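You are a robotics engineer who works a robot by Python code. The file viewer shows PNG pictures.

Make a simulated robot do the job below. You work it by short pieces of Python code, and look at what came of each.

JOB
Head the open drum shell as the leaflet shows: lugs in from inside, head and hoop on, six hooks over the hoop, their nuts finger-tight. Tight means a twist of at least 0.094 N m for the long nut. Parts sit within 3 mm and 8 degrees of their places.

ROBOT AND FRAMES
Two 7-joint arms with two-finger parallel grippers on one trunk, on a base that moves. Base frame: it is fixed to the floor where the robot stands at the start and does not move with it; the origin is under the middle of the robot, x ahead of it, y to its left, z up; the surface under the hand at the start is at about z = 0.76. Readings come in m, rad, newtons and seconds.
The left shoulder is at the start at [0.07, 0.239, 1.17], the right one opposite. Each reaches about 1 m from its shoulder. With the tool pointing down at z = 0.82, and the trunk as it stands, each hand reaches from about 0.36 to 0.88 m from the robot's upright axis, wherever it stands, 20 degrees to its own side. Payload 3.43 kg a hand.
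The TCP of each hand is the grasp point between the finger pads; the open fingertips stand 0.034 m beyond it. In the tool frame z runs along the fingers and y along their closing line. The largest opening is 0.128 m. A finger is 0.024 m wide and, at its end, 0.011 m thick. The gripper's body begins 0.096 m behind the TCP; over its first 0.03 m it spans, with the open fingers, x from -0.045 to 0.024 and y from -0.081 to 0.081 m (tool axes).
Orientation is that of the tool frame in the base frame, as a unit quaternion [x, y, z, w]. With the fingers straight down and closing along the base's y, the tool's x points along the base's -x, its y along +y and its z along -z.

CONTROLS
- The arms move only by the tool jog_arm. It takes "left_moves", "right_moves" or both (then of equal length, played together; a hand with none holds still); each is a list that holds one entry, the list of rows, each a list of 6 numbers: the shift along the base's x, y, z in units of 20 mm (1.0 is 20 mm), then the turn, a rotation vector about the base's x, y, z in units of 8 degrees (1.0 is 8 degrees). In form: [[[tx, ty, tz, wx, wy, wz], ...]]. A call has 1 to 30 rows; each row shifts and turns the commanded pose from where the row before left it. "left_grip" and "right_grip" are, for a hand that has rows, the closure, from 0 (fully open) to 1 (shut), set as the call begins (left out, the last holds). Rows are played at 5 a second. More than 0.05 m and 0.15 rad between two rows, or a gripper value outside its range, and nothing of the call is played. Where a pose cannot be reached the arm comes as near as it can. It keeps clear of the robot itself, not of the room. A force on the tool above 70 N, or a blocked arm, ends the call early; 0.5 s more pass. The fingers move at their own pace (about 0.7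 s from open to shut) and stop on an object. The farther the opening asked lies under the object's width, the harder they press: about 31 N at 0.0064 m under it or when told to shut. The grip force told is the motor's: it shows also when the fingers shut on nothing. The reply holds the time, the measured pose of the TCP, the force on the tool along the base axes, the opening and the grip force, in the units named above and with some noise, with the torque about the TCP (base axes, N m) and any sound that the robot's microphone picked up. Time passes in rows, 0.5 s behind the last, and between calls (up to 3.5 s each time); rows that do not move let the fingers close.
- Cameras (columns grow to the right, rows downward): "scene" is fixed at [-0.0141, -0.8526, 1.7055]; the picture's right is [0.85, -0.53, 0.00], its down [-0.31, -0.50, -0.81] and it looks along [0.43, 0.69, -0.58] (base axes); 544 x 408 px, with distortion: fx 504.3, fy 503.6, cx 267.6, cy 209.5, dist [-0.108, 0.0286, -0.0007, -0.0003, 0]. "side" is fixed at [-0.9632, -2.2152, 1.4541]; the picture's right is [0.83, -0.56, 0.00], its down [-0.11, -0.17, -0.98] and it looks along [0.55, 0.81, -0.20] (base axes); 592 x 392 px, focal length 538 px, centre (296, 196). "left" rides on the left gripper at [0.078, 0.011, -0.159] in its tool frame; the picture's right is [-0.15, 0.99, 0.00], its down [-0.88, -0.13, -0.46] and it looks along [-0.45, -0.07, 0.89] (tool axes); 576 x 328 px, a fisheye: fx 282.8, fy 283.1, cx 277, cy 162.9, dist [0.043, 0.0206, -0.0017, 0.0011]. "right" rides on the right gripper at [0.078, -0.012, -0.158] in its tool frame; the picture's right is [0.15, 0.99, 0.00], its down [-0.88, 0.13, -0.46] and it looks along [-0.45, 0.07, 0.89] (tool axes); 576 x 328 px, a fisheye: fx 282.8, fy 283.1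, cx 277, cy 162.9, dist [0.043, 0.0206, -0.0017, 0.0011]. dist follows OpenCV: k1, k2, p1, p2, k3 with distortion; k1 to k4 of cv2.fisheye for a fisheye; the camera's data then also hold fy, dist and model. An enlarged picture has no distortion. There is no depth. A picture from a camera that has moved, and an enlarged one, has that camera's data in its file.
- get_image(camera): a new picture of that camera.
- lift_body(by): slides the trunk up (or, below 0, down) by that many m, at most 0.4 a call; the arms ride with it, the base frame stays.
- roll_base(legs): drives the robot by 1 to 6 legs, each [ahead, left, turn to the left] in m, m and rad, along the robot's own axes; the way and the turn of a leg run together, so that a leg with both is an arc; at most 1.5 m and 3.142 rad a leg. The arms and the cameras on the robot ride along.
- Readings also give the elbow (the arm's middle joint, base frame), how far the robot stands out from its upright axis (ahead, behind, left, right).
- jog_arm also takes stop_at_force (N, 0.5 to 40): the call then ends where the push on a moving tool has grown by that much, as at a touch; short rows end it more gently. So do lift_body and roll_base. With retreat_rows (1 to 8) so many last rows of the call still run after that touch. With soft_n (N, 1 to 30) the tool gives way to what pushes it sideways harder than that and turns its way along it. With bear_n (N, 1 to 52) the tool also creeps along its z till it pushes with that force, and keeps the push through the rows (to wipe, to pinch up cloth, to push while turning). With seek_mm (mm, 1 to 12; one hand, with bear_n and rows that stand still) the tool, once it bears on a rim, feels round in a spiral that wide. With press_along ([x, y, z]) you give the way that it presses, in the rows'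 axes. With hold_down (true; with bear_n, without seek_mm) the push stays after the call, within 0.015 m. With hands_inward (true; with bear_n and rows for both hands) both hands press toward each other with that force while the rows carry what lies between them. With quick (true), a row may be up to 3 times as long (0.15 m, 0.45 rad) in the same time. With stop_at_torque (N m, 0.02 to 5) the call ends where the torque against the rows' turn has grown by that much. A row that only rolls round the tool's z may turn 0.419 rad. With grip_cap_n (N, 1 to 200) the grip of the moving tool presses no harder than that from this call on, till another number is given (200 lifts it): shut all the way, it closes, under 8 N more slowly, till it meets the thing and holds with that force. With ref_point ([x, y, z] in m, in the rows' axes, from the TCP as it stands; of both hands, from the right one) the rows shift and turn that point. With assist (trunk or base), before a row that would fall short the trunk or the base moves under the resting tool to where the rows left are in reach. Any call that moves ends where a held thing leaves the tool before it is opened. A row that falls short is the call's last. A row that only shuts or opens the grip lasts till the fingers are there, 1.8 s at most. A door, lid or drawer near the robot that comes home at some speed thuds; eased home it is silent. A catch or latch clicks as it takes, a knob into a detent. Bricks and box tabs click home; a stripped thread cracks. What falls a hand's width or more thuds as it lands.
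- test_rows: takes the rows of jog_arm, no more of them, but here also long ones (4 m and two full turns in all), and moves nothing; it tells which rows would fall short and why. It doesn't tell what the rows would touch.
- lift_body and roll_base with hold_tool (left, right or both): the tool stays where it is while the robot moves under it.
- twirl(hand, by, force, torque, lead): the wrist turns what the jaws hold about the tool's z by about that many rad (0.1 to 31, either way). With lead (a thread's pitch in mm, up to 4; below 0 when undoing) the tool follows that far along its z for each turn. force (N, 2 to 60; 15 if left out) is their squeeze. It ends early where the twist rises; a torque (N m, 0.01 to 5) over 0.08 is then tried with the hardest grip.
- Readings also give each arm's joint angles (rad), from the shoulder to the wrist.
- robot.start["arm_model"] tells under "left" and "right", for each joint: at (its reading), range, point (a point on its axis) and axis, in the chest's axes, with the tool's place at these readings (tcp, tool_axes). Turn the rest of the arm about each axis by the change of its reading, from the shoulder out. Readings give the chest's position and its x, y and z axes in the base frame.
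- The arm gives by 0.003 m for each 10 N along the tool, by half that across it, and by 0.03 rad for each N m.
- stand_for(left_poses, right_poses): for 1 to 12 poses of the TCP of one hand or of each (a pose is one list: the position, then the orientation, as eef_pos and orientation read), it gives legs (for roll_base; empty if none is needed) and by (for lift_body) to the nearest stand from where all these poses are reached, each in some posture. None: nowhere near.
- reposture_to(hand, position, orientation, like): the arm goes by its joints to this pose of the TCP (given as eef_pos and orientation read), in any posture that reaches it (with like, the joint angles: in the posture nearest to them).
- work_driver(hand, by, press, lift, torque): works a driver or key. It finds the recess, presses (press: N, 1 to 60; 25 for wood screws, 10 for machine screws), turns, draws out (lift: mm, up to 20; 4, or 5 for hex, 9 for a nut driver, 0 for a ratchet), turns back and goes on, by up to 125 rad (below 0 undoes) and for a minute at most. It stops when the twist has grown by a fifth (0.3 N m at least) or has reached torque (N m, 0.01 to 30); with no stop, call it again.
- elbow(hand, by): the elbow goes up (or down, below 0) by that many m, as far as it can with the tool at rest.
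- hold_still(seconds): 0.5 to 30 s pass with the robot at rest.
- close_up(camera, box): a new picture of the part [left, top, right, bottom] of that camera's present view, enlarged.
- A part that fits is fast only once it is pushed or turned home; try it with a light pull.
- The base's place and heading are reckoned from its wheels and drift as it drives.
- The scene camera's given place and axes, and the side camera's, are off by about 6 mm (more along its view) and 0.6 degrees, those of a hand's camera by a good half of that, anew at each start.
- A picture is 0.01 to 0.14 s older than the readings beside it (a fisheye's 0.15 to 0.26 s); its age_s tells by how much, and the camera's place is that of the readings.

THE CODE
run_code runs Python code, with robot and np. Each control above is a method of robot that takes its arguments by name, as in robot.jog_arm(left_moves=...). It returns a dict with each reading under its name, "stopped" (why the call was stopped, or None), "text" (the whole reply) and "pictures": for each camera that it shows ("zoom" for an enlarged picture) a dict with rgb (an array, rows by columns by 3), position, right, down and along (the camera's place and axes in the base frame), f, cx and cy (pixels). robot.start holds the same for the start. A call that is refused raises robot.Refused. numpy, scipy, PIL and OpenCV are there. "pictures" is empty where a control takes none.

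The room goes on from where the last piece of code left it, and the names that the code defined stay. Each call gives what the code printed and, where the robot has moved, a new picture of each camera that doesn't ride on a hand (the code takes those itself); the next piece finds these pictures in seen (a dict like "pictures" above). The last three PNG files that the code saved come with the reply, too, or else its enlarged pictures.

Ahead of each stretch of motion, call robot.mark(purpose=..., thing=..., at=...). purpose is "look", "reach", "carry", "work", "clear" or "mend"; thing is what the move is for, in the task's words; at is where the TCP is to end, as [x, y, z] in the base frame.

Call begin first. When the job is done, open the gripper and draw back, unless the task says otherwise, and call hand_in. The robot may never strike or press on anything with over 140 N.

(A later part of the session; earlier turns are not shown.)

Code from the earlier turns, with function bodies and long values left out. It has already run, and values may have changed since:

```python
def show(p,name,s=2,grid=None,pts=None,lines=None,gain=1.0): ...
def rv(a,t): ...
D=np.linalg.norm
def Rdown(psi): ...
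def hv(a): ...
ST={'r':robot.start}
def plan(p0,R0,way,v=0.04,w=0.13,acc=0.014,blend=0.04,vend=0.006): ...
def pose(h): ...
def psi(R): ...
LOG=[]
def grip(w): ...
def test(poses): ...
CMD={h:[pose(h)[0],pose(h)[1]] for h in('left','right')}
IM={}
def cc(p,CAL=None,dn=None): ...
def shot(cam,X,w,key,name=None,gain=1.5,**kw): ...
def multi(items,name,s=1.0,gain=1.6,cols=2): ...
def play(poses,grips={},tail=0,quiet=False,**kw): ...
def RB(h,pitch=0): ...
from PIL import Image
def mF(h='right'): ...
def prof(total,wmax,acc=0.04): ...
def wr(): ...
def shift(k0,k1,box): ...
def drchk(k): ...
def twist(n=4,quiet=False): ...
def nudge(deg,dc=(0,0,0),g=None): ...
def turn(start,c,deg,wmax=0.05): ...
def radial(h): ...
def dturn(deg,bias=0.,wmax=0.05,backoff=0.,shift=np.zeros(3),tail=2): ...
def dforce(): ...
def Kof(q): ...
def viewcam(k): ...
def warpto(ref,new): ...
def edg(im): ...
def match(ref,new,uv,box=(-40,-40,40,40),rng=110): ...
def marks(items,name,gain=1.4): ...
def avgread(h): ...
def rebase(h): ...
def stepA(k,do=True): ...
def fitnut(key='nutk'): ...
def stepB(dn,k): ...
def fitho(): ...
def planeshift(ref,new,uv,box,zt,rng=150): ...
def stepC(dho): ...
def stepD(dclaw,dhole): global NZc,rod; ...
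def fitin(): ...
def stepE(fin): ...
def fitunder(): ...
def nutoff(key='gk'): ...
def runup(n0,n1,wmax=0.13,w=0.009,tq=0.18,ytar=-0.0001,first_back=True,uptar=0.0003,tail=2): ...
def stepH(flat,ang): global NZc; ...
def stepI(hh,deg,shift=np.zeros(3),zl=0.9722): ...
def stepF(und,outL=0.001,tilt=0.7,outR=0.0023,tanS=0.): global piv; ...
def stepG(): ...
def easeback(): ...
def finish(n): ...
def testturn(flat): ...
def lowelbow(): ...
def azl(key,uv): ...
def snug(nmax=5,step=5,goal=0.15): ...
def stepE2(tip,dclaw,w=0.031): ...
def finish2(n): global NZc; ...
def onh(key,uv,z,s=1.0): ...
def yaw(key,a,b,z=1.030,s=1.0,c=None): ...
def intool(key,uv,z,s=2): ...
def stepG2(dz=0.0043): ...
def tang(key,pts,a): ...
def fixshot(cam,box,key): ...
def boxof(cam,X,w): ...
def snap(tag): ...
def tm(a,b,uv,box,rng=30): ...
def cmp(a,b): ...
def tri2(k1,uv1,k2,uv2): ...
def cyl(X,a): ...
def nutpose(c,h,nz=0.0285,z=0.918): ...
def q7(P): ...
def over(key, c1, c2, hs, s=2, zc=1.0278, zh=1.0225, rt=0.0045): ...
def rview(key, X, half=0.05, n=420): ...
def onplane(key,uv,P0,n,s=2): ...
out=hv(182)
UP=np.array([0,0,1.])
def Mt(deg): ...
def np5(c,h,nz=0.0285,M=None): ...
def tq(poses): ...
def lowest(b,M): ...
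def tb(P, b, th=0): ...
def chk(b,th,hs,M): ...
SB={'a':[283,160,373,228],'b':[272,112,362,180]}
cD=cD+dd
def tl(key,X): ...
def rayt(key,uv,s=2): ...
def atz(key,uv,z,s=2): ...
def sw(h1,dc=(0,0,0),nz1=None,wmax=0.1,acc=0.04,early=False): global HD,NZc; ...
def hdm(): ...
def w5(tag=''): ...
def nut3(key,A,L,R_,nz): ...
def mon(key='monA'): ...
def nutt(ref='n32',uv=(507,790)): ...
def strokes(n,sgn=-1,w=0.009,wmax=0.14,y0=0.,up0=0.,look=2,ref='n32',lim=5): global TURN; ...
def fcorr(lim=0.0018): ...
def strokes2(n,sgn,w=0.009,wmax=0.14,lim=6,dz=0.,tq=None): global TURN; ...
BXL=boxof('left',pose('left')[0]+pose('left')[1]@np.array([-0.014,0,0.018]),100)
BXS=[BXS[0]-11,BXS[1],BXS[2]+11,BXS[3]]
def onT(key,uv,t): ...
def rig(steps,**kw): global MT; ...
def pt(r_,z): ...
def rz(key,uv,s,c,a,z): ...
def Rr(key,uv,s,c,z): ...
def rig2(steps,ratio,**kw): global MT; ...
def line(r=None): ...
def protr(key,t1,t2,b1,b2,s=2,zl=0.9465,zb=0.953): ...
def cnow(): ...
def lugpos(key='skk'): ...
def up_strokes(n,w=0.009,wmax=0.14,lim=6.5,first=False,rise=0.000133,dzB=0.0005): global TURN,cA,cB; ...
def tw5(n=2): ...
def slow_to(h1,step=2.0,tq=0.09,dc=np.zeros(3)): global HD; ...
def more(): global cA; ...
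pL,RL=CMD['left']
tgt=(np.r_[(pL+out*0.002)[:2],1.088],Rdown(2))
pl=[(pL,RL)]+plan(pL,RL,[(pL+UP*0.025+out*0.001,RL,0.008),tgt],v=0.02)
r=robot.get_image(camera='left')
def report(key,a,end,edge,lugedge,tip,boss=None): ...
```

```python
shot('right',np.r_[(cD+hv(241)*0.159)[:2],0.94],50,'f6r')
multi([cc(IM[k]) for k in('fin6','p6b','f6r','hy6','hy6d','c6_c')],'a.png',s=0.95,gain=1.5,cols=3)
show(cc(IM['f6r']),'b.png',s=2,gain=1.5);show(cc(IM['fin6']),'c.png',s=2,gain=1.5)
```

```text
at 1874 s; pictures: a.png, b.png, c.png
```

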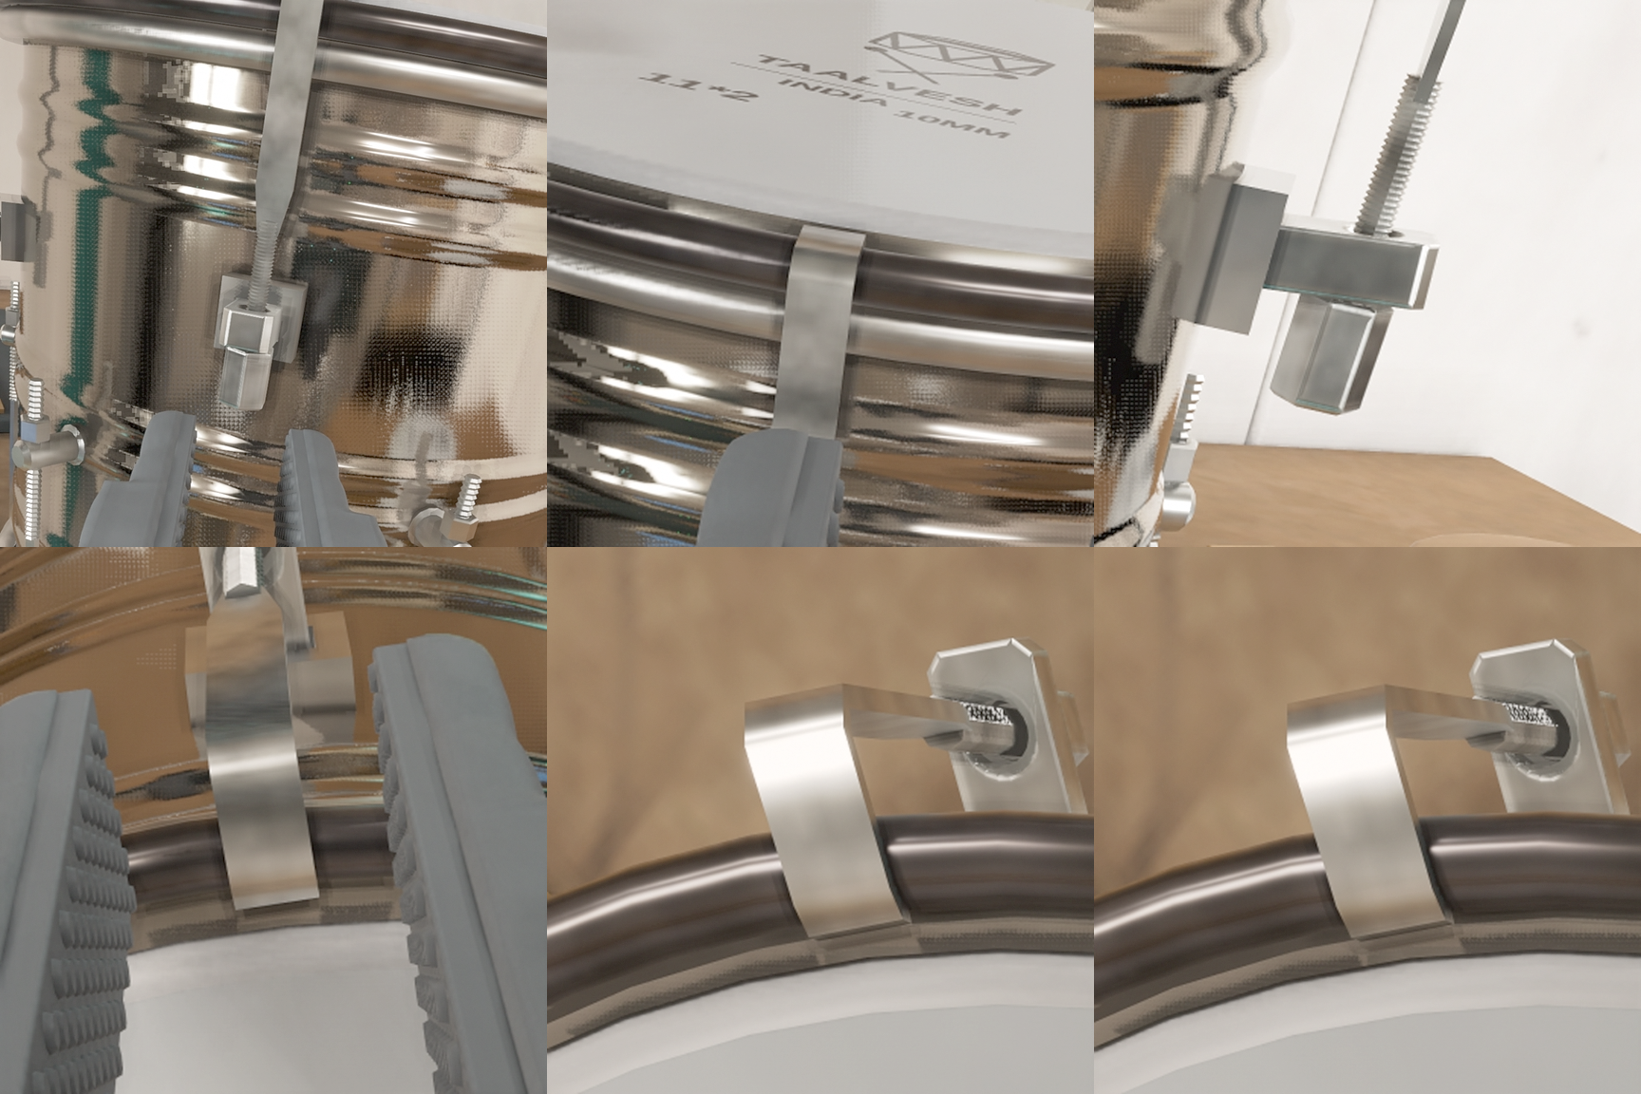

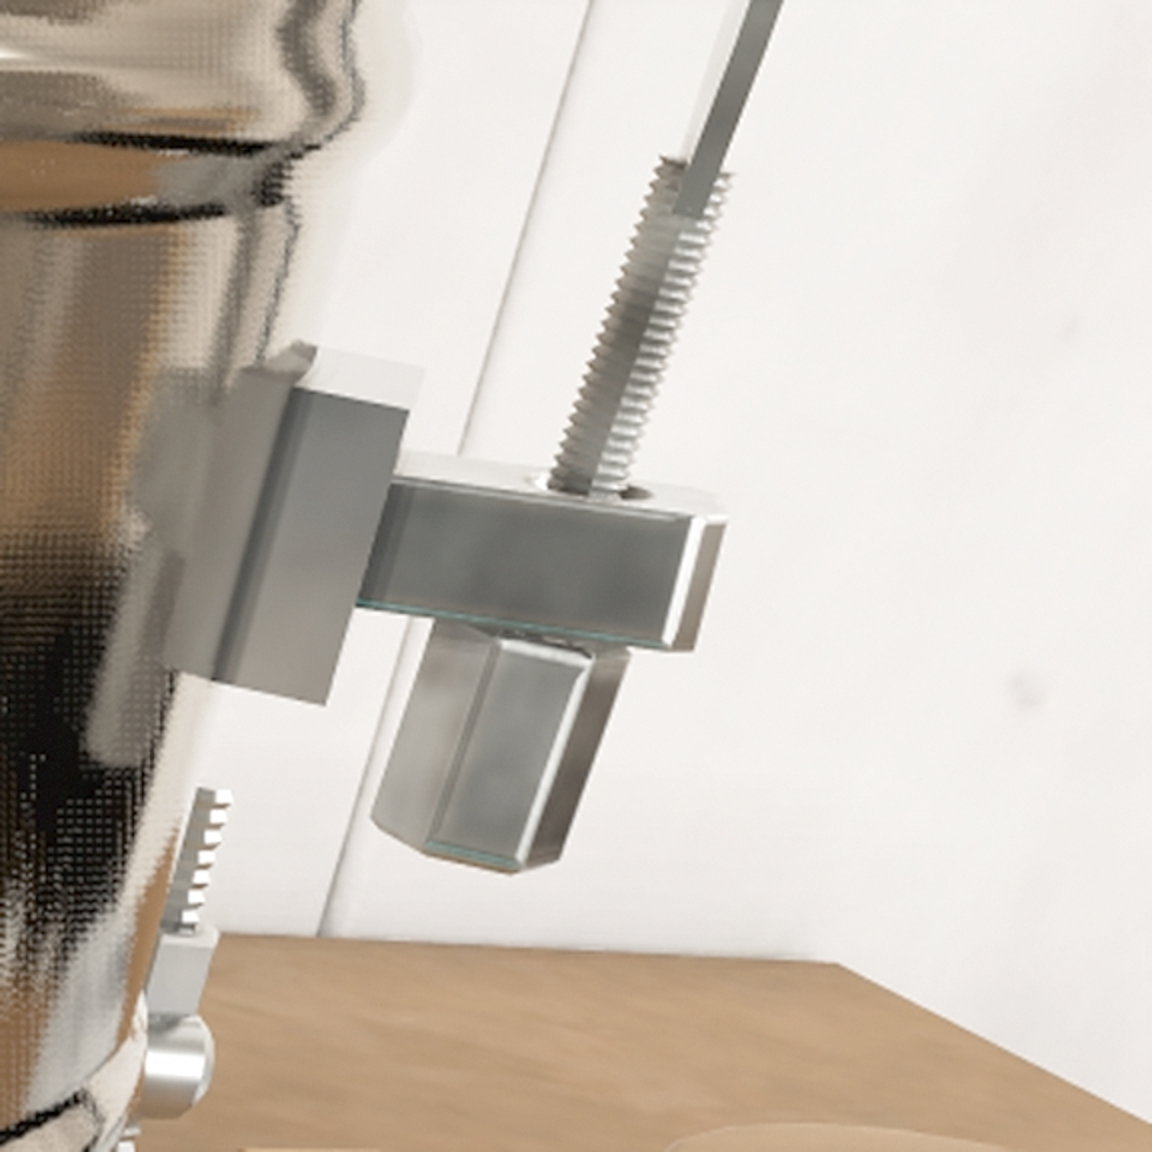

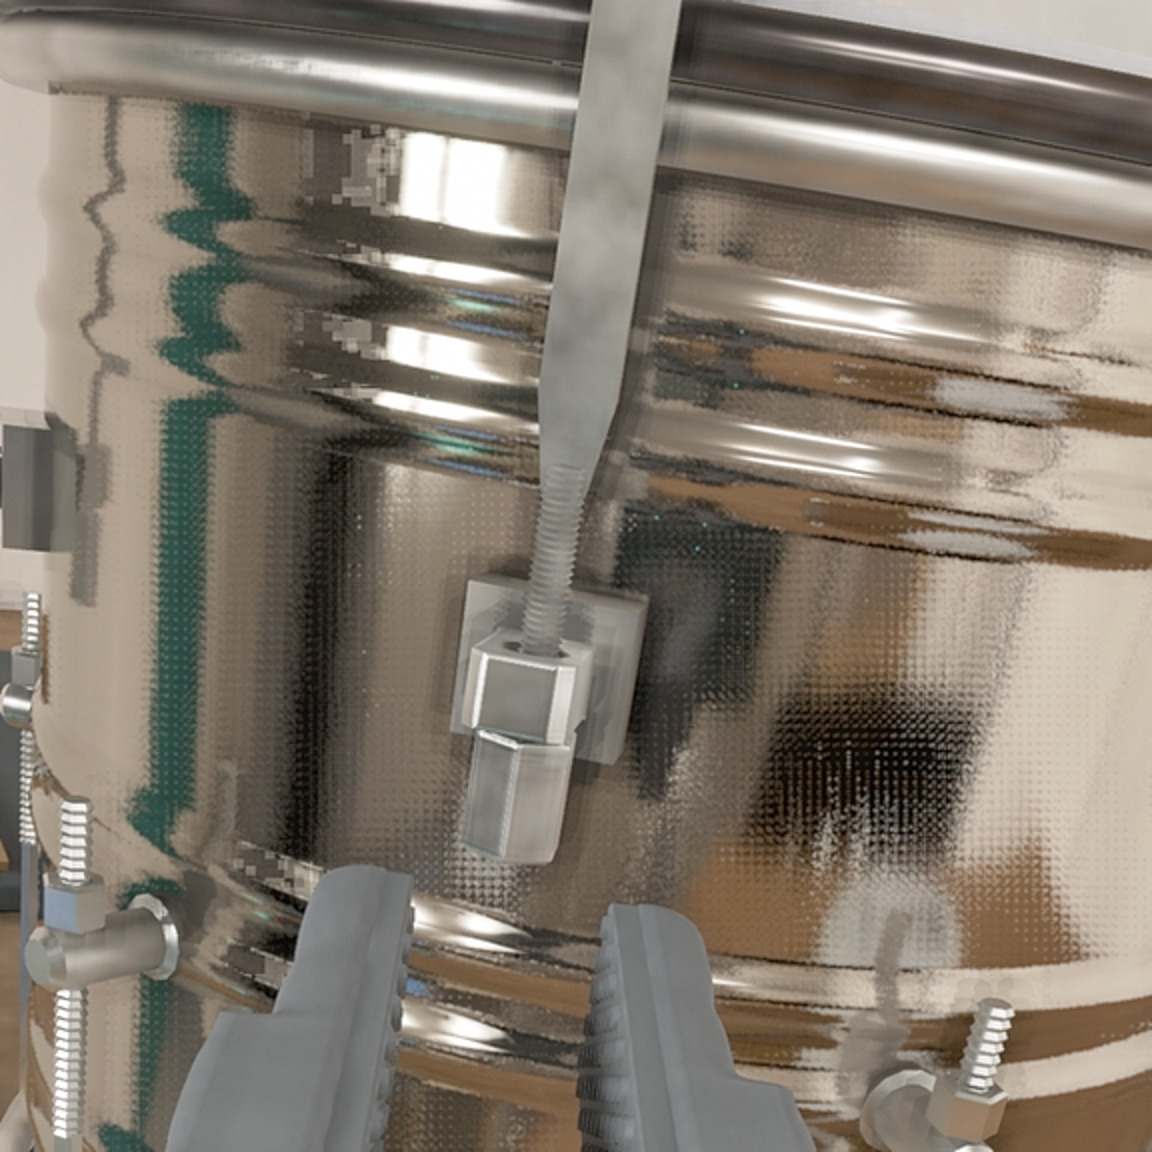

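```python
def crop(key,box,z=8):
    a=np.asarray(IM[key]['rgb']);return Image.fromarray(a[box[1]:box[3],box[0]:box[2]]).resize(((box[2]-box[0])*z,(box[3]-box[1])*z),Image.LANCZOS)
fixshot('scene',SB['a'],'mon3a')
W=Image.new('RGB',(1500,1100))
for i,k in enumerate(('mon0a','mon2a')):
    W.paste(crop(k,(85,320,145,408),6),(i*370,0));W.paste(crop(k,(360,210,430,298),5),(750+i*370,0))
    W.paste(crop(k,(95,155,155,215),6),(i*370,560));W.paste(crop(k,(365,55,435,115),5),(750+i*370,560))
W.save('a.png')
for k in('mon0a','mon1a','mon2a','mon3a'):
    a=np.asarray(IM[k]['rgb']).astype(float).mean(2)
    print(k,'n6',np.round(a[380:394,96:136].mean(0)).astype(int).tolist())
for k in('mon0a','mon1a','mon2a','mon3a'):
    a=np.asarray(IM[k]['rgb']).astype(float).mean(2)
    print(k,'n1',np.round(a[266:276,372:410].mean(0)).astype(int).tolist())
```

```text
mon0a n6 [37, 36, 53, 68, 62, 64, 104, 107, 91, 95, 94, 92, 90, 92, 93, 93, 95, 96, 95, 92, 93, 89, 99, 101, 86, 88, 90, 88, 88, 90, 88, 87, 87, 86, 88, 91, 63, 42, 48, 51]
mon1a n6 [36, 36, 63, 79, 65, 81, 134, 128, 115, 119, 119, 117, 117, 118, 117, 119, 121, 122, 121, 120, 119, 120, 126, 97, 78, 85, 86, 84, 83, 83, 82, 82, 83, 82, 86, 85, 54, 42, 50, 51]
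mon2a n6 [39, 70, 76, 74, 70, 107, 128, 106, 104, 107, 107, 105, 106, 108, 108, 110, 111, 111, 110, 109, 107, 111, 114, 91, 86, 90, 90, 89, 89, 87, 85, 85, 84, 87, 87, 56, 41, 49, 51, 50]
mon3a n6 [39, 70, 76, 74, 70, 107, 128, 106, 104, 108, 107, 106, 106, 108, 108, 110, 111, 111, 110, 109, 107, 111, 114, 91, 86, 90, 90, 89, 89, 87, 86, 85, 84, 87, 87, 56, 41, 49, 51, 51]
mon0a n1 [67, 67, 71, 76, 73, 68, 69, 72, 72, 72, 73, 75, 75, 76, 70, 66, 112, 150, 133, 126, 134, 139, 140, 138, 135, 133, 133, 134, 136, 139, 139, 142, 135, 81, 61, 67, 61, 57]
mon1a n1 [67, 66, 69, 77, 74, 69, 71, 73, 73, 74, 75, 75, 76, 77, 69, 78, 124, 146, 128, 127, 135, 138, 138, 137, 135, 134, 133, 134, 136, 139, 138, 141, 128, 76, 63, 68, 61, 58]
mon2a n1 [66, 65, 68, 75, 76, 70, 71, 74, 74, 75, 76, 76, 77, 76, 67, 82, 135, 140, 116, 119, 126, 129, 129, 128, 128, 126, 125, 126, 129, 132, 132, 134, 127, 80, 67, 73, 63, 57]
mon3a n1 [66, 65, 68, 75, 76, 70, 71, 74, 74, 75, 76, 76, 77, 76, 67, 82, 135, 141, 116, 119, 126, 129, 129, 128, 127, 126, 125, 126, 128, 132, 132, 135, 127, 80, 67, 73, 63, 58]
at 1874 s; pictures: a.png
```

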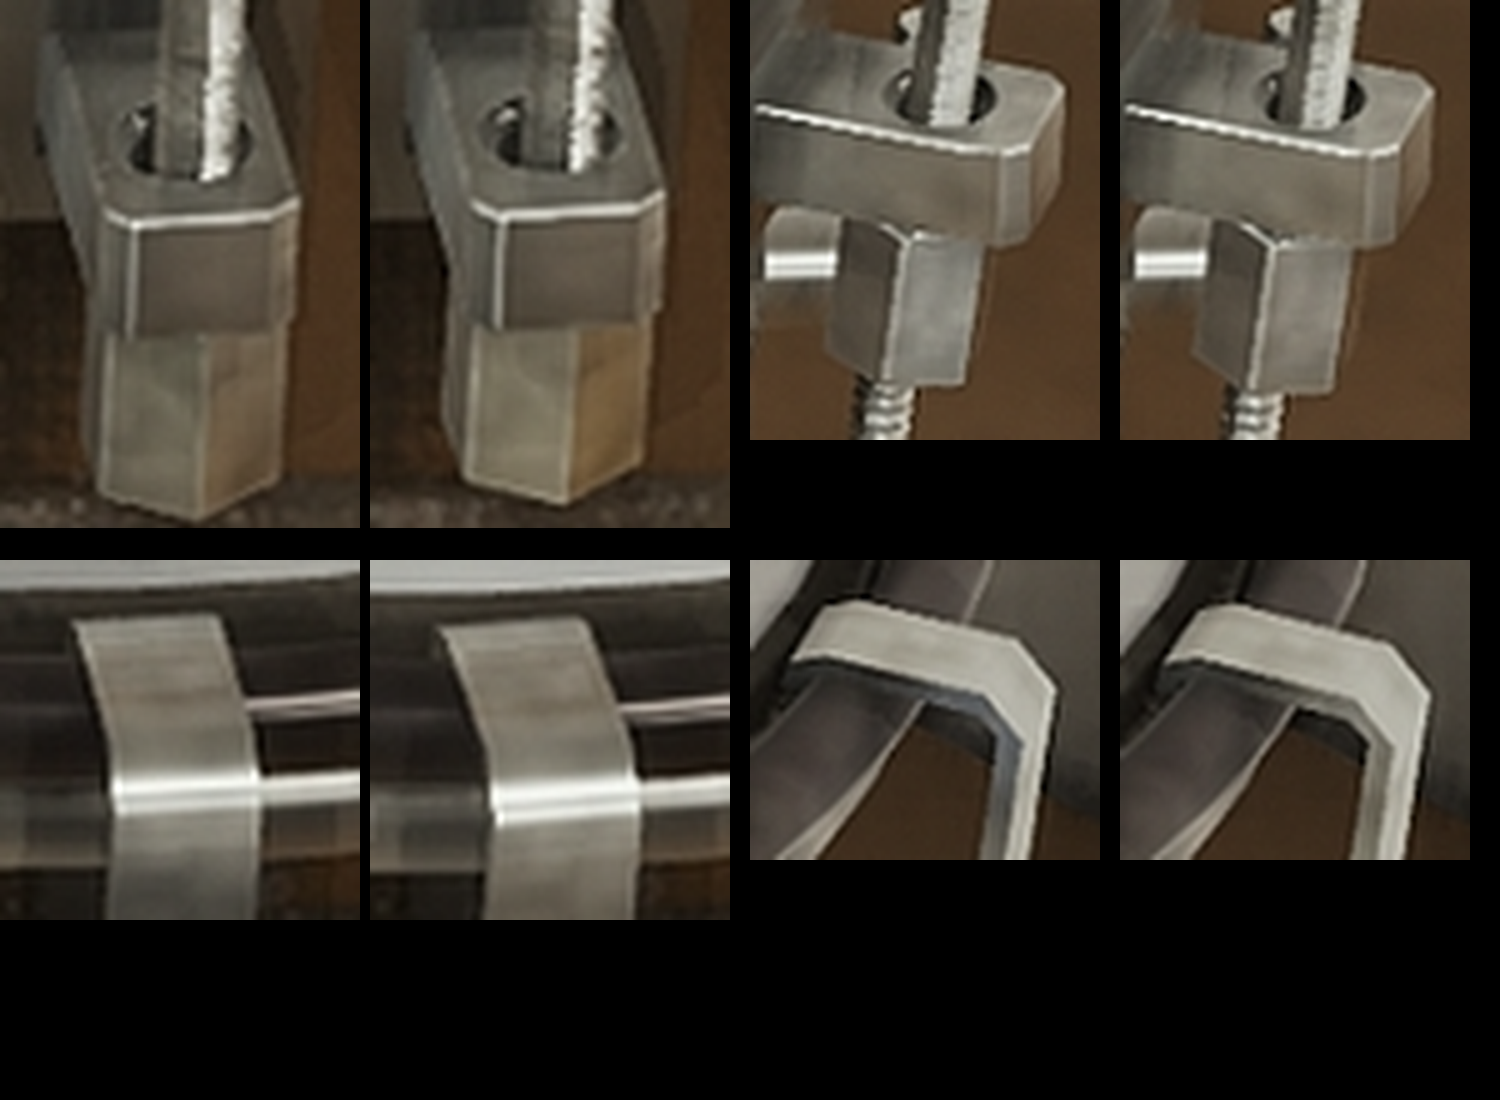

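```python
for r in LOG:
    if 0.0125<r['left_gripper_width']<0.0146 and abs(r['left_eef_pos'][2]-0.972)<0.006 and r['clock']>480:
        print(r['clock'],np.round(r['left_eef_pos'],3),r.get('left_mean force',r['left_ft_force']),r['left_ft_torque'],r.get('right_mean force',r['right_ft_force']),r['right_ft_torque'],r['left_gripper_width'])
def lugL(a,z=0.9722,R=0.1645,inward=False): return (np.r_[(cD+hv(a)*R)[:2],z],Rdown(a if inward else a-180))
def lugR(a,nz=0.0,z=0.951): return (np.r_[(cD+hv(a)*(0.1845+nz))[:2],z],RB(a-180))
H6=(np.r_[(cD+hv(241)*0.167)[:2],1.088],Rdown(61))
L=[H6,(H6[0]-UP*0.045,H6[1]),H6,(np.r_[cD[:2],1.10],Rdown(-29)),lugL(61.5,1.09),lugL(61.5),lugL(91.5),lugL(121.5),lugL(121.5,1.09),lugL(61.5,1.09)]
print('L outward cam',tq({'left':L}))
L=[H6,(H6[0]-UP*0.045,H6[1]),H6,lugL(61.5,1.09,inward=True),lugL(61.5,inward=True),lugL(91.5,inward=True),lugL(121.5,inward=True),lugL(121.5,1.09,inward=True),lugL(61.5,1.09,inward=True)]
print('L inward cam',tq({'left':L}))
print('R',tq({'right':[lugR(182,0.04),lugR(182),lugR(197),lugR(212),lugR(227),lugR(242),lugR(242,0.04),lugR(212,0.05),lugR(182,0.04)]}))
print('R far',tq({'right':[lugR(182,0.04),lugR(182),lugR(212),lugR(242),lugR(257),lugR(272),lugR(287),lugR(302)]}))
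for inw in(True,False):
    print('L at 1',inw,tq({'left':[(np.r_[cD[:2],1.09],Rdown(1 if inw else -89)),lugL(1,1.09,inward=inw),lugL(1,1.043,inward=inw),lugL(1,inward=inw)]}))
```

```text
496.1 [0.752 0.265 0.972] [-0.26, -0.19, 0.35] [0.0, -0.01, 0.04] [-0.89, -0.18, 0.14] [0.05, -0.02, 0.01] 0.0133
497.9 [0.774 0.251 0.973] [-5.66, 0.97, 2.38] [-0.01, 0.21, -0.06] [6.45, 1.24, -0.37] [-0.07, 0.1, -0.19] 0.0133
502.6 [0.838 0.128 0.972] [-0.58, 3.11, 1.13] [0.08, 0.08, -0.04] [1.54, -1.95, -0.29] [0.03, -0.08, -0.11] 0.0133
697.9 [0.751 0.265 0.973] [0.28, -0.03, -0.15] [0.03, 0.03, 0.0] [-0.64, 0.03, -0.5] [0.0, -0.03, 0.02] 0.0136
703.2 [0.84  0.126 0.972] [0.77, 2.71, 2.2] [0.04, 0.03, -0.07] [1.65, 0.88, -0.19] [-0.01, -0.03, -0.04] 0.0136
902.7 [0.751 0.265 0.973] [0.94, -0.59, -0.3] [-0.05, -0.03, 0.03] [-0.93, 0.23, 0.1] [0.0, 0.0, 0.04] 0.0136
907.9 [0.839 0.126 0.971] [-0.33, 0.59, 0.4] [0.08, 0.0, -0.04] [2.12, 0.16, 0.18] [-0.04, -0.04, -0.08] 0.0135
1122.7 [0.754 0.267 0.973] [-0.35, 0.3, 0.06] [0.04, -0.07, -0.01] [-0.53, 0.18, -0.16] [0.01, -0.02, 0.0] 0.0133
1128.1 [0.842 0.124 0.973] [0.32, 0.0, 0.98] [-0.01, 0.01, -0.09] [1.38, 1.59, 0.02] [-0.11, 0.02, -0.11] 0.0133
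1128.6 [0.842 0.124 0.973] [-0.11, -0.9, 1.02] [0.01, 0.01, 0.0] [2.09, 1.46, -0.36] [-0.11, 0.07, -0.09] 0.0133
1328.6 [0.756 0.267 0.974] [0.86, -0.46, 0.1] [-0.02, -0.08, 0.01] [0.14, 0.11, -0.14] [0.05, 0.02, -0.05] 0.0135
1334.4 [0.842 0.125 0.973] [-1.86, 1.16, 1.53] [0.02, 0.12, -0.15] [1.37, 1.92, -0.05] [-0.03, -0.01, -0.06] 0.0135
1334.9 [0.842 0.125 0.973] [-2.31, 1.17, 1.39] [-0.03, 0.07, -0.08] [0.97, 2.05, -0.47] [-0.05, 0.01, -0.01] 0.0135
L outward cam every row is in reach
L inward cam left hand would fall short: row 7, 8 (row 7: joint 3, 7 at its end (1 is at the shoulder); short by 0.021 m and 0.122 rad; another posture of the arm reaches the last pose; with assist the robot looks for a place from which the rows are in reach)
R every row is in reach
R far right hand would fall short: row 7, 8 (row 7: the arm is stretched; short by 0.027 m and 0.157 rad; no clear posture reaches the last pose from here; it does with the base 0.2 m ahead and 0.0 to the left; with assist the robot looks for a place from which the rows are in reach)
L at 1 True left hand would fall short: row 2, 3, 4 (row 2: joint 2 at its end (1 is at the shoulder); short by 0.066 m and 0.0 rad; no clear posture reaches the last pose from here; it does with the base 0.2 m ahead and 0.0 to the left; with assist the robot looks for a place from which the rows are in reach)
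L at 1 False left hand would fall short: row 2, 3, 4 (row 2: joint 2 at its end (1 is at the shoulder); short by 0.073 m and 0.681 rad; no clear posture reaches the last pose from here; it does with the base 0.2 m ahead and 0.0 to the left; with assist the robot looks for a place from which the rows are in reach)
at 1874 s; pictures: scene, side
```

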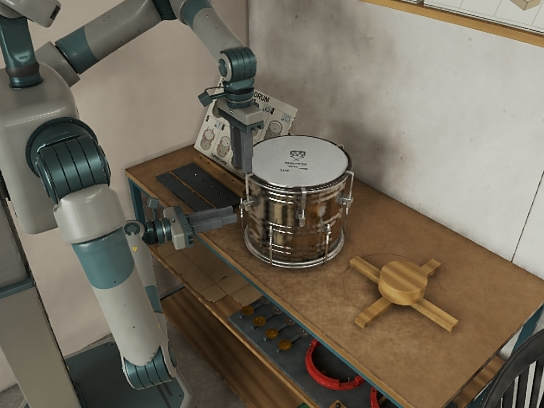

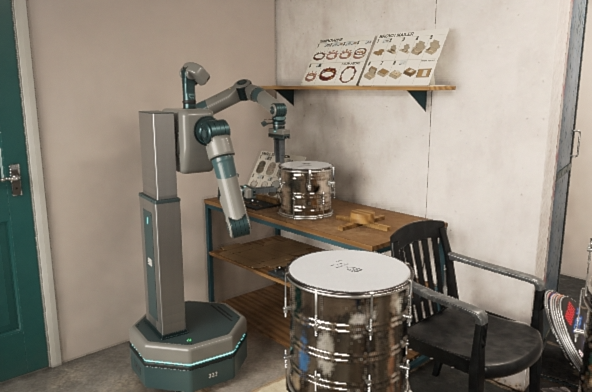

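```python
H6=(np.r_[(cD+hv(241.3)*0.1675)[:2],1.083],Rdown(65))
pl=plan(*CMD['left'],[(np.r_[(cD+hv(212)*0.15)[:2],1.092],Rdown(34),0.05),(H6[0]+UP*0.006,H6[1],0.005),H6])
pR,RR=CMD['right'];PRE5=lugR(182,0.03)
pr=plan(pR,RR,[PRE5])
t=test({'left':pl,'right':pr})
robot.mark(purpose='mend',thing='hook 6 (turned 7 degrees askew; square it)',at=[float(H6[0][0]),float(H6[0][1]),1.043])
r=play({'left':pl,'right':pr},{'right':grip(0.028)},tail=1)
shot('left',np.r_[(cD+hv(241.3)*0.158)[:2],1.01],100,'q6a','a.png',s=2)
shot('right',np.r_[(cD+hv(182)*0.165)[:2],0.948],70,'q5r','b.png',s=2)
```

```text
test: every row is in reach
l t 1878.0 p [ 0.5982 -0.025   1.0813] psi 66.8 F [0.7, 0.7, 0.6] T [0.01, 0.03, 0.01] w 0.0304 0.1 err [-0.7  0.5 -1.7] [ 0.7 -0.7  1.8] rows 12
r t 1878.0 p [0.4647 0.1116 0.9507] psi 154.4 F [0.6, 0.1, 1.5] T [0.0, 0.01, 0.02] w 0.0281 0.1 err [-0.2 -2.3 -0.3] [ 0.1  0.2 -0.1] rows 12
  >> stops so far: 1
at 1878 s; pictures: scene, side, a.png, b.png
```

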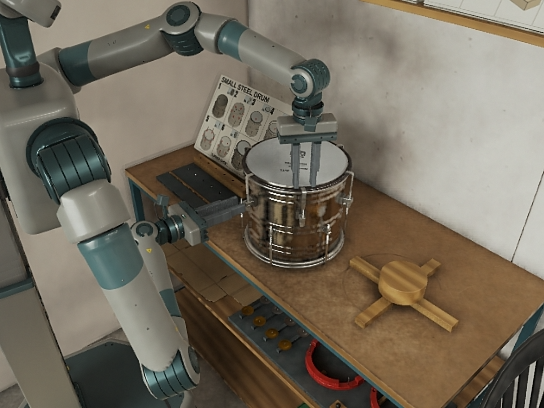

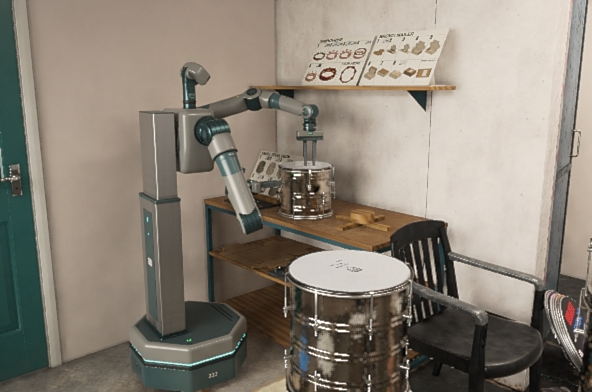

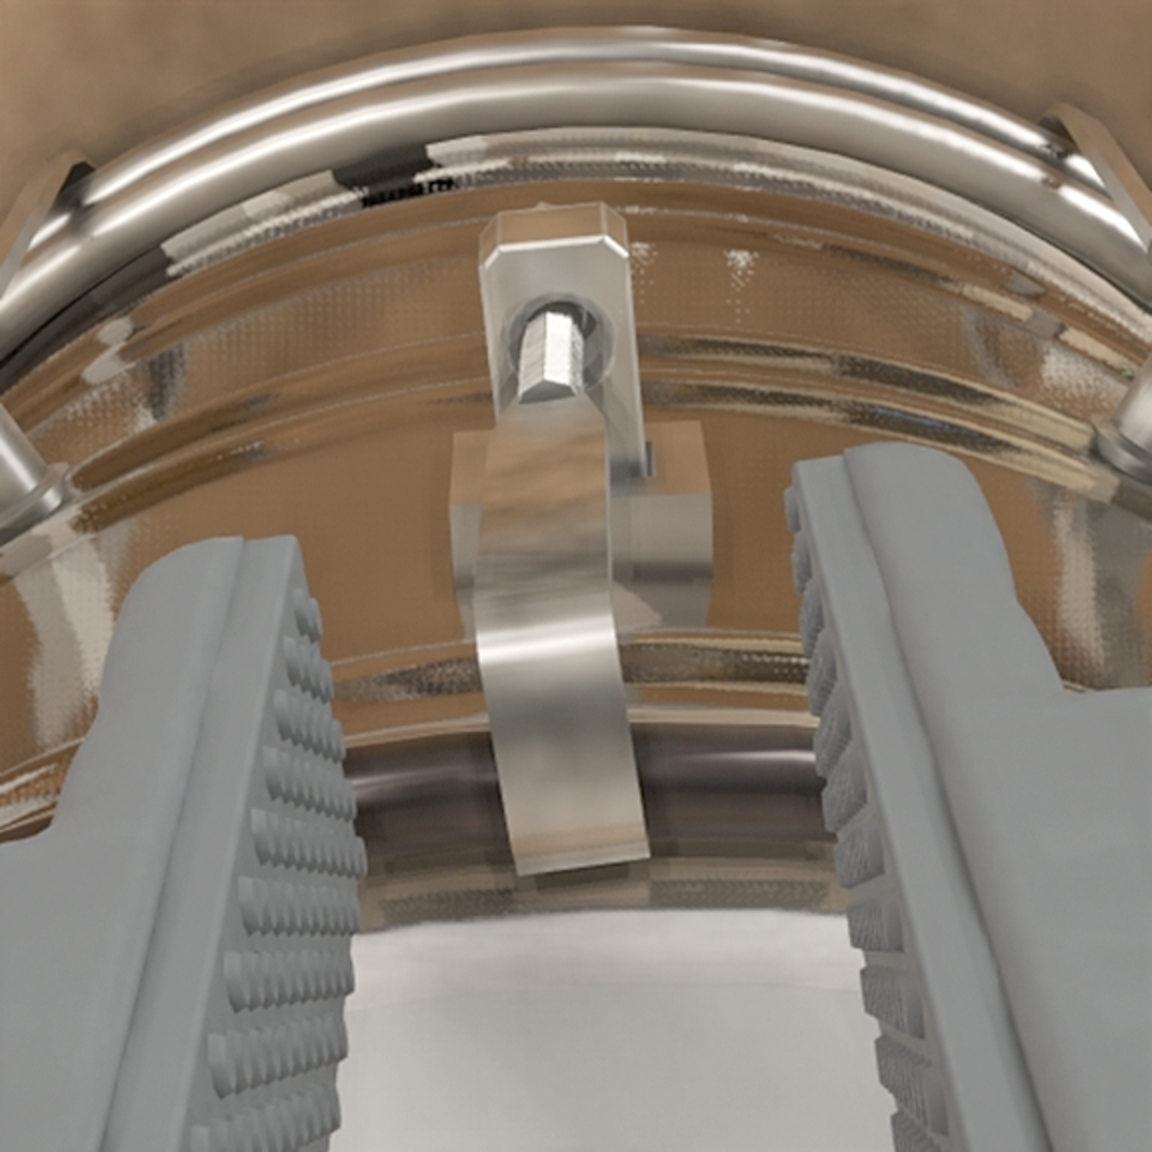

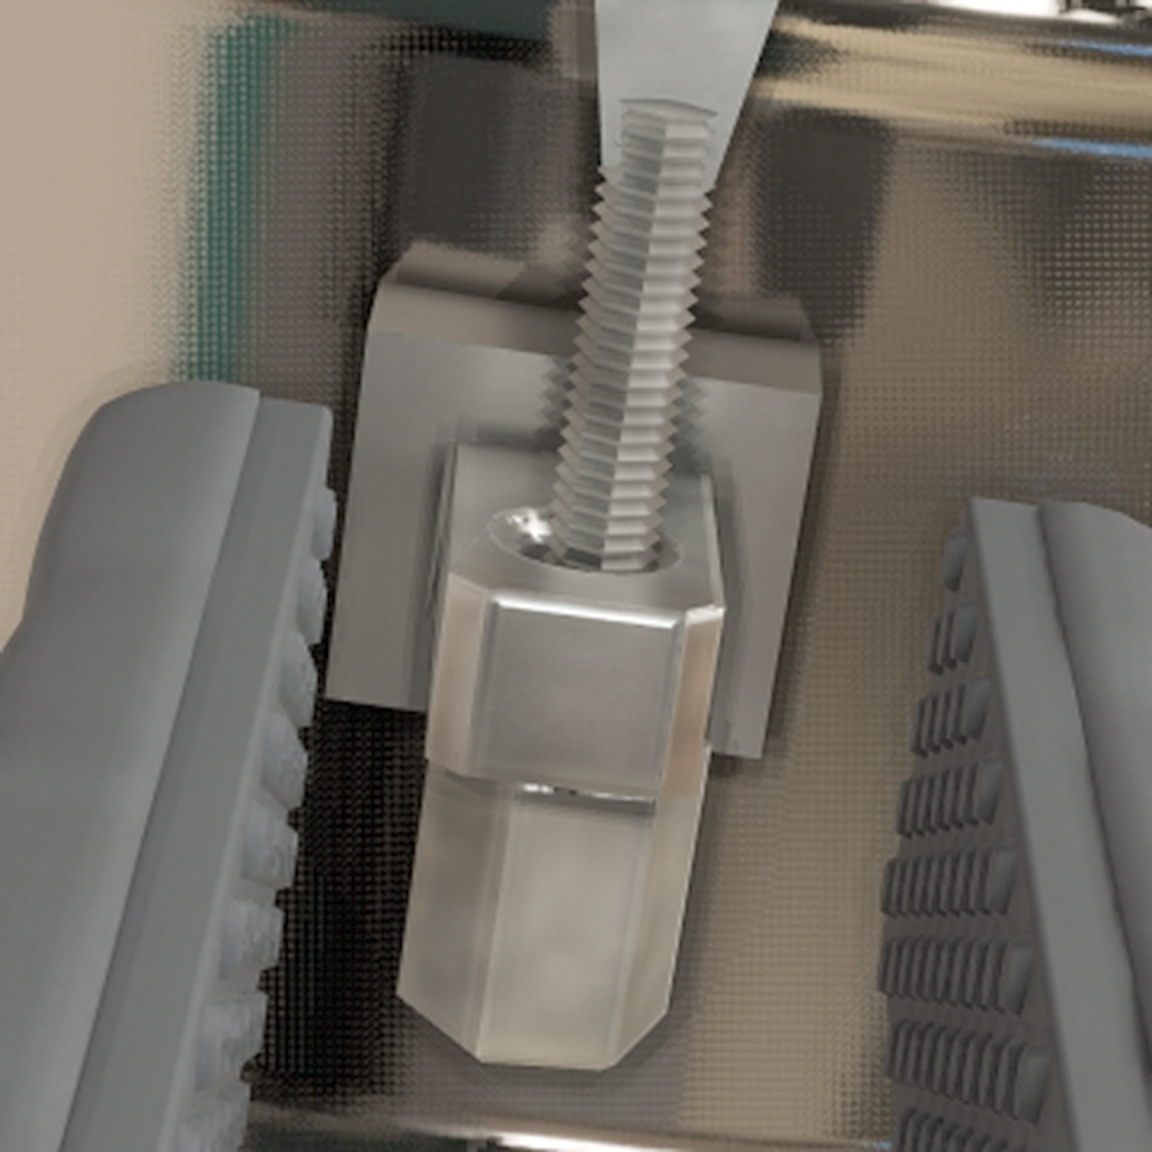

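```python
def hookm(key,a,tipL,tipR,shL,shR,bossL,bossR,lugL_,lugR_,rodtop,hoop=None,s=2):
    """L/R as in the picture. Offsets of claw, shoulder, lug and rod from the socket's middle (mm, ccw +)"""
    B1,B2=onh(key,bossL,0.953,s),onh(key,bossR,0.953,s);B=(B1+B2)/2
    u=(B-cD)*[1,1,0];az=np.degrees(np.arctan2(u[1],u[0]))%360;o_,t_=hv(az),hv(az+90)
    f=lambda X:((X-B)@o_*1e3,(X-B)@t_*1e3)
    T1,T2=onh(key,tipL,1.0278,s),onh(key,tipR,1.0278,s);S1,S2=onh(key,shL,1.031,s),onh(key,shR,1.031,s)
    Lg=(onh(key,lugL_,0.9485,s)+onh(key,lugR_,0.9485,s))/2;Rt=onh(key,rodtop,0.9715,s)
    T,S=(T1+T2)/2,(S1+S2)/2
    y1=(np.degrees(np.arctan2(*(S-T)[[1,0]]))-az+180)%360-180;y2=(np.degrees(np.arctan2(*(T2-T1)[[1,0]]))-az)%180-90
    print(key,'az %.1f R %.1f | claw end r %.1f t %.1f | shoulder r %.1f t %.1f | lug tip r %.1f t %.1f | rod top r %.1f t %.1f | yaw %.1f %.1f'%((az,D(u)*1e3)+f(T)+f(S)+f(Lg)+f(Rt)+(y1,y2)))
    k=IM[key];print('   tool: shoulder',(k['R'].T@(S-k['tcp'])*1e3).round(1),'end',(k['R'].T@(T-k['tcp'])*1e3).round(1))
    return dict(az=az,S=S,T=T,B=B,yaw=(y1+y2)/2)
m5=hookm('f5',182,(531,889),(661,874),(496,655),(632,638),(456,510),(713,485),(494,239),(599,225),(551,397))
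m6=hookm('q6a',241,(519,876),(650,857),(479,663),(615,644),(450,507),(712,494),(497,247),(606,238),(547,393))
```

```text
f5 az 181.7 R 145.3 | claw end r -3.9 t 1.4 | shoulder r 16.9 t 1.6 | lug tip r 24.9 t 0.8 | rod top r 16.3 t 1.7 | yaw 0.7 0.6
   tool: shoulder [-8.4 -0.5 55.3] end [-29.1  -0.9  58.9]
q6a az 240.8 R 145.3 | claw end r -1.9 t 0.9 | shoulder r 16.5 t 2.9 | lug tip r 23.5 t 1.8 | rod top r 16.5 t 2.6 | yaw 6.3 6.6
   tool: shoulder [-4.7 -2.1 49.6] end [-23.   -1.9  53.1]
at 1878 s; pictures: none, as the robot has not moved
```

```python
a1,a2=atz('q5r',(447,575),0.0465),atz('q5r',(723,606),0.0465);b1,b2=atz('q5r',(370,331),0.069),atz('q5r',(818,393),0.069)
print(a1*1e3,a2*1e3,'boss',b1*1e3,b2*1e3)
pR,RR=CMD['right'];yl=(a1[1]+a2[1])/2-0.0001;xl=(a1[0]+a2[0])/2
# lug top at x=xl; the fingers span -12..12; want them from 8.5 mm below the lug's top upward
dR=RR@np.array([xl+0.0035,yl,0.0295]);print('right shift',dR*1e3)
pL,RL=CMD['left'];k=IM['q6a'];dL=k['R']@np.array([0.004,-0.002,0]);dL[2]=1.0435-k['tcp'][2]
pl=plan(pL,RL,[(pL+dL*[1,1,0.35],RL,0.004),(pL+dL,RL)],v=0.015);pr=plan(pR,RR,[(pR+dR*[0.4,1,1],RR,0.004),(pR+dR,RR)],v=0.012)
r=play({'left':pl,'right':pr},{'left':grip(0.024),'right':grip(0.024)},tail=1)
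shot('right',pose('right')[0]+pose('right')[1]@np.array([0.0,0,0.025]),70,'q5r2','b.png',s=1.5)
fixshot('left',BXL,'q6b');show(cc(IM['q6b']),'a.png',s=2,gain=1.5)
```

```text
[-0.6422 -8.5398 46.5   ] [-0.2851  5.4105 46.5   ] boss [  3.8716 -14.4433  69.    ] [ 3.9181 10.1693 69.    ]
right shift [29.4239  2.6932  3.0363]
l t 1879.1 p [ 0.5984 -0.0296  1.0461] psi 66.7 F [-0.8, -0.5, 0.2] T [0.0, 0.02, 0.02] w 0.0242 0.1 err [-0.7  0.4  0.1] [ 0.9 -0.8  1.7] rows 4
r t 1879.1 p [0.494  0.1145 0.9544] psi 154.4 F [0.0, -0.7, -0.2] T [0.01, -0.02, -0.02] w 0.0236 0.0 err [-0.4 -2.1  0.4] [ 0.1  0.2 -0.1] rows 4
  >> stops so far: 1
at 1879 s; pictures: scene, side, b.png, a.png
```

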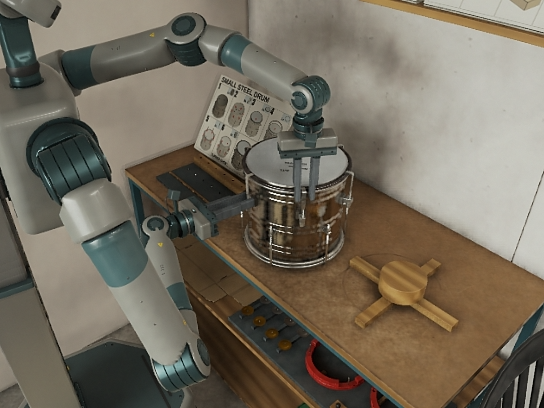

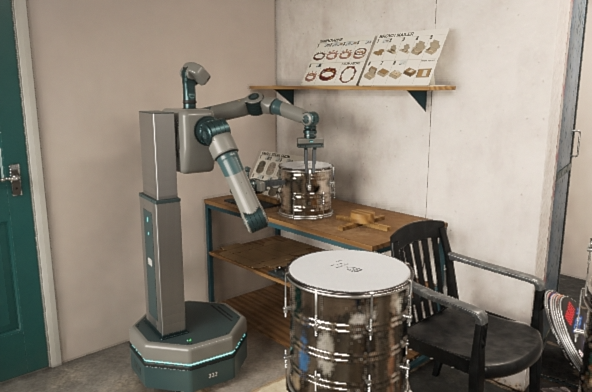

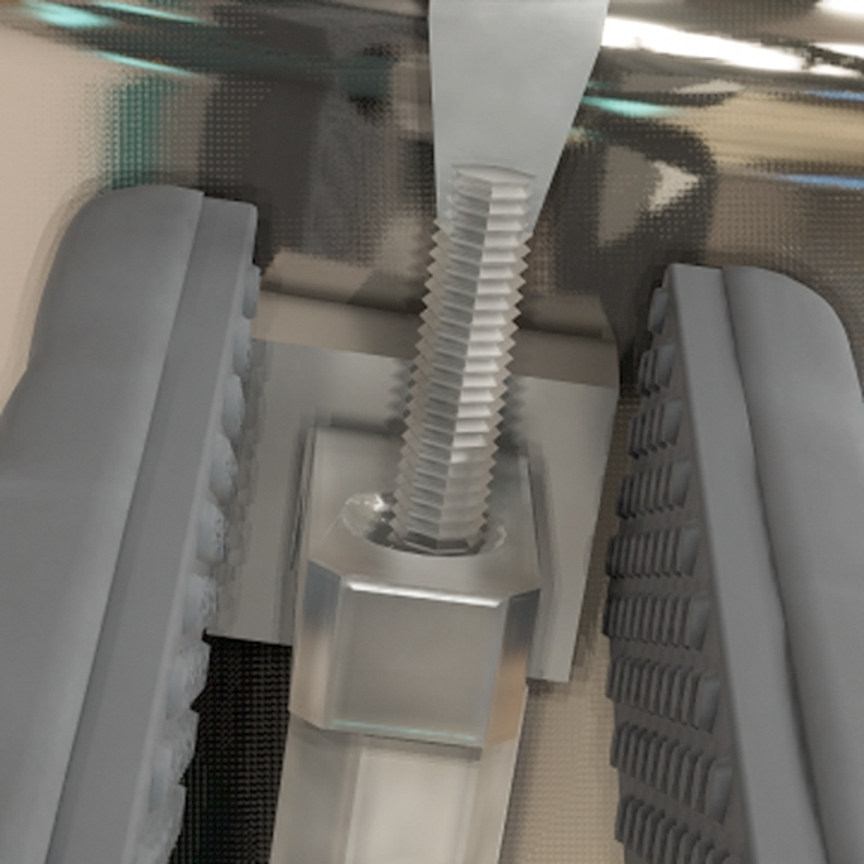

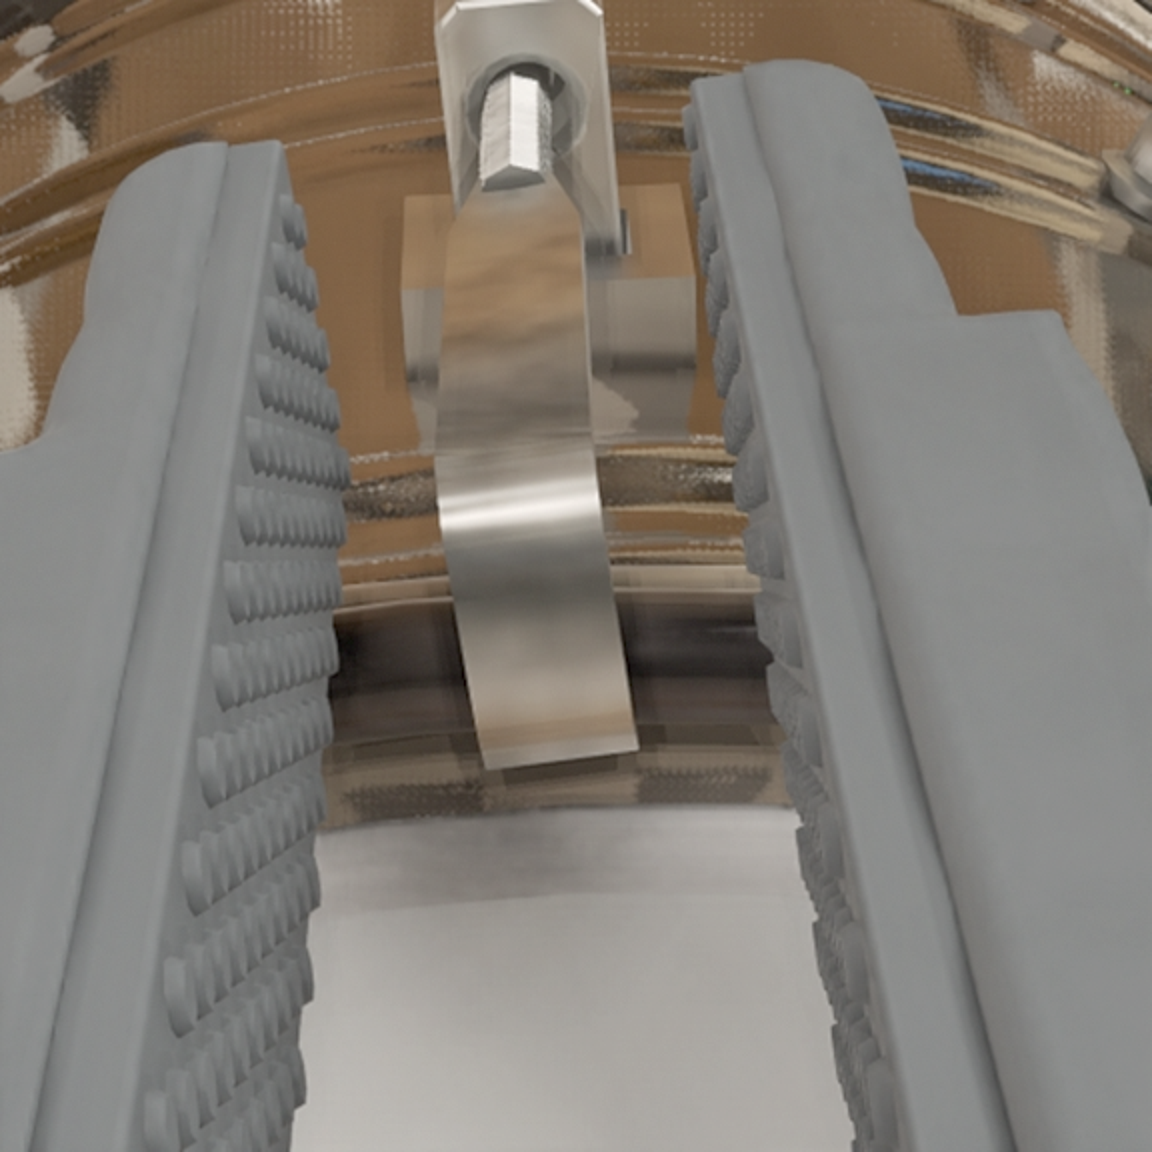

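```python
sL,sR=atz('q6b',(441,530),0.016),atz('q6b',(600,505),0.016);eL,eR=atz('q6b',(486,769),0.018),atz('q6b',(637,750),0.018)
a1,a2=atz('q5r2',(305,557),0.017,1.5),atz('q5r2',(540,590),0.017,1.5)
print(sL*1e3,sR*1e3,eL*1e3,eR*1e3,a1*1e3,a2*1e3)
ysh=(sL[1]+sR[1])/2;yl=(a1[1]+a2[1])/2-0.0001
pL,RL=CMD['left'];pR,RR=CMD['right']
PL=(pL+RL[:,1]*ysh-UP*0.0015,RL);PR=(pR+RR[:,1]*yl,RR)
play({'left':[PL],'right':[PR]},quiet=True)
r=play({'left':[PL],'right':[PR]},{'left':1.0,'right':1.0},quiet=True)
def both(tag,a):
    r=ST['r'];o_,t_=hv(a),hv(a+90);Fl,Fr=mF('left'),mF('right')
    print(tag,'t %.0f psi %.1f L o %.1f t %.1f z %.1f Tz %.2f w %.4f | R'%(r['clock'],psi(pose('left')[1]),Fl@o_,Fl@t_,Fl[2],r['left_ft_torque'][2],r['left_gripper_width']),Fr,r['right_ft_torque'],r['right_gripper_width'],r['stopped'] or '')
both('shut',241)
def square(deg,dt,dr,a,n=6,off=(-0.007,0,0.02),**kw):
    p,R=CMD['left'];g=p+R@np.array(off);P=[]
    for f_ in np.linspace(0,1,n+1)[1:]:
        Rn=rv(UP,np.radians(deg*f_))@R;P.append((g+(hv(a+90)*dt+hv(a)*dr)*f_-Rn@np.array(off),Rn))
    r=play({'left':P},quiet=True,tail=2,**kw);both('turn',a)
if 0.008<r['left_gripper_width']<0.0105 and 0.0125<r['right_gripper_width']<0.015:
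    square(-11,-0.0018,-0.0018,241,stop_at_force=12)
fixshot('left',BXL,'q6c');show(cc(IM['q6c']),'a.png',s=2,gain=1.5)
fixshot('scene',SB['a'],'mon4a');multi([cc(IM[k]) for k in('mon3a','mon4a')],'b.png',s=1.5,gain=1.2,cols=2)
```

```text
[-8.1762 -5.7405 16.    ] [-7.9473  3.9686 16.    ] [-26.1977  -5.6249  18.    ] [-26.2475   4.025   18.    ] [-3.4987 -7.0156 17.    ] [-3.6335  7.0785 17.    ]
shut t 1880 psi 66.7 L o 0.1 t 0.7 z 0.2 Tz -0.02 w 0.0092 | R [-0.27  0.46  0.93] [0.02, 0.14, 0.05] 0.0136 
turn t 1882 psi 56.1 L o 2.9 t 3.1 z 0.8 Tz 0.18 w 0.0095 | R [-0.27  1.85  3.26] [-0.02, 0.05, 0.09] 0.0136
at 1882 s; pictures: scene, side, a.png, b.png
```

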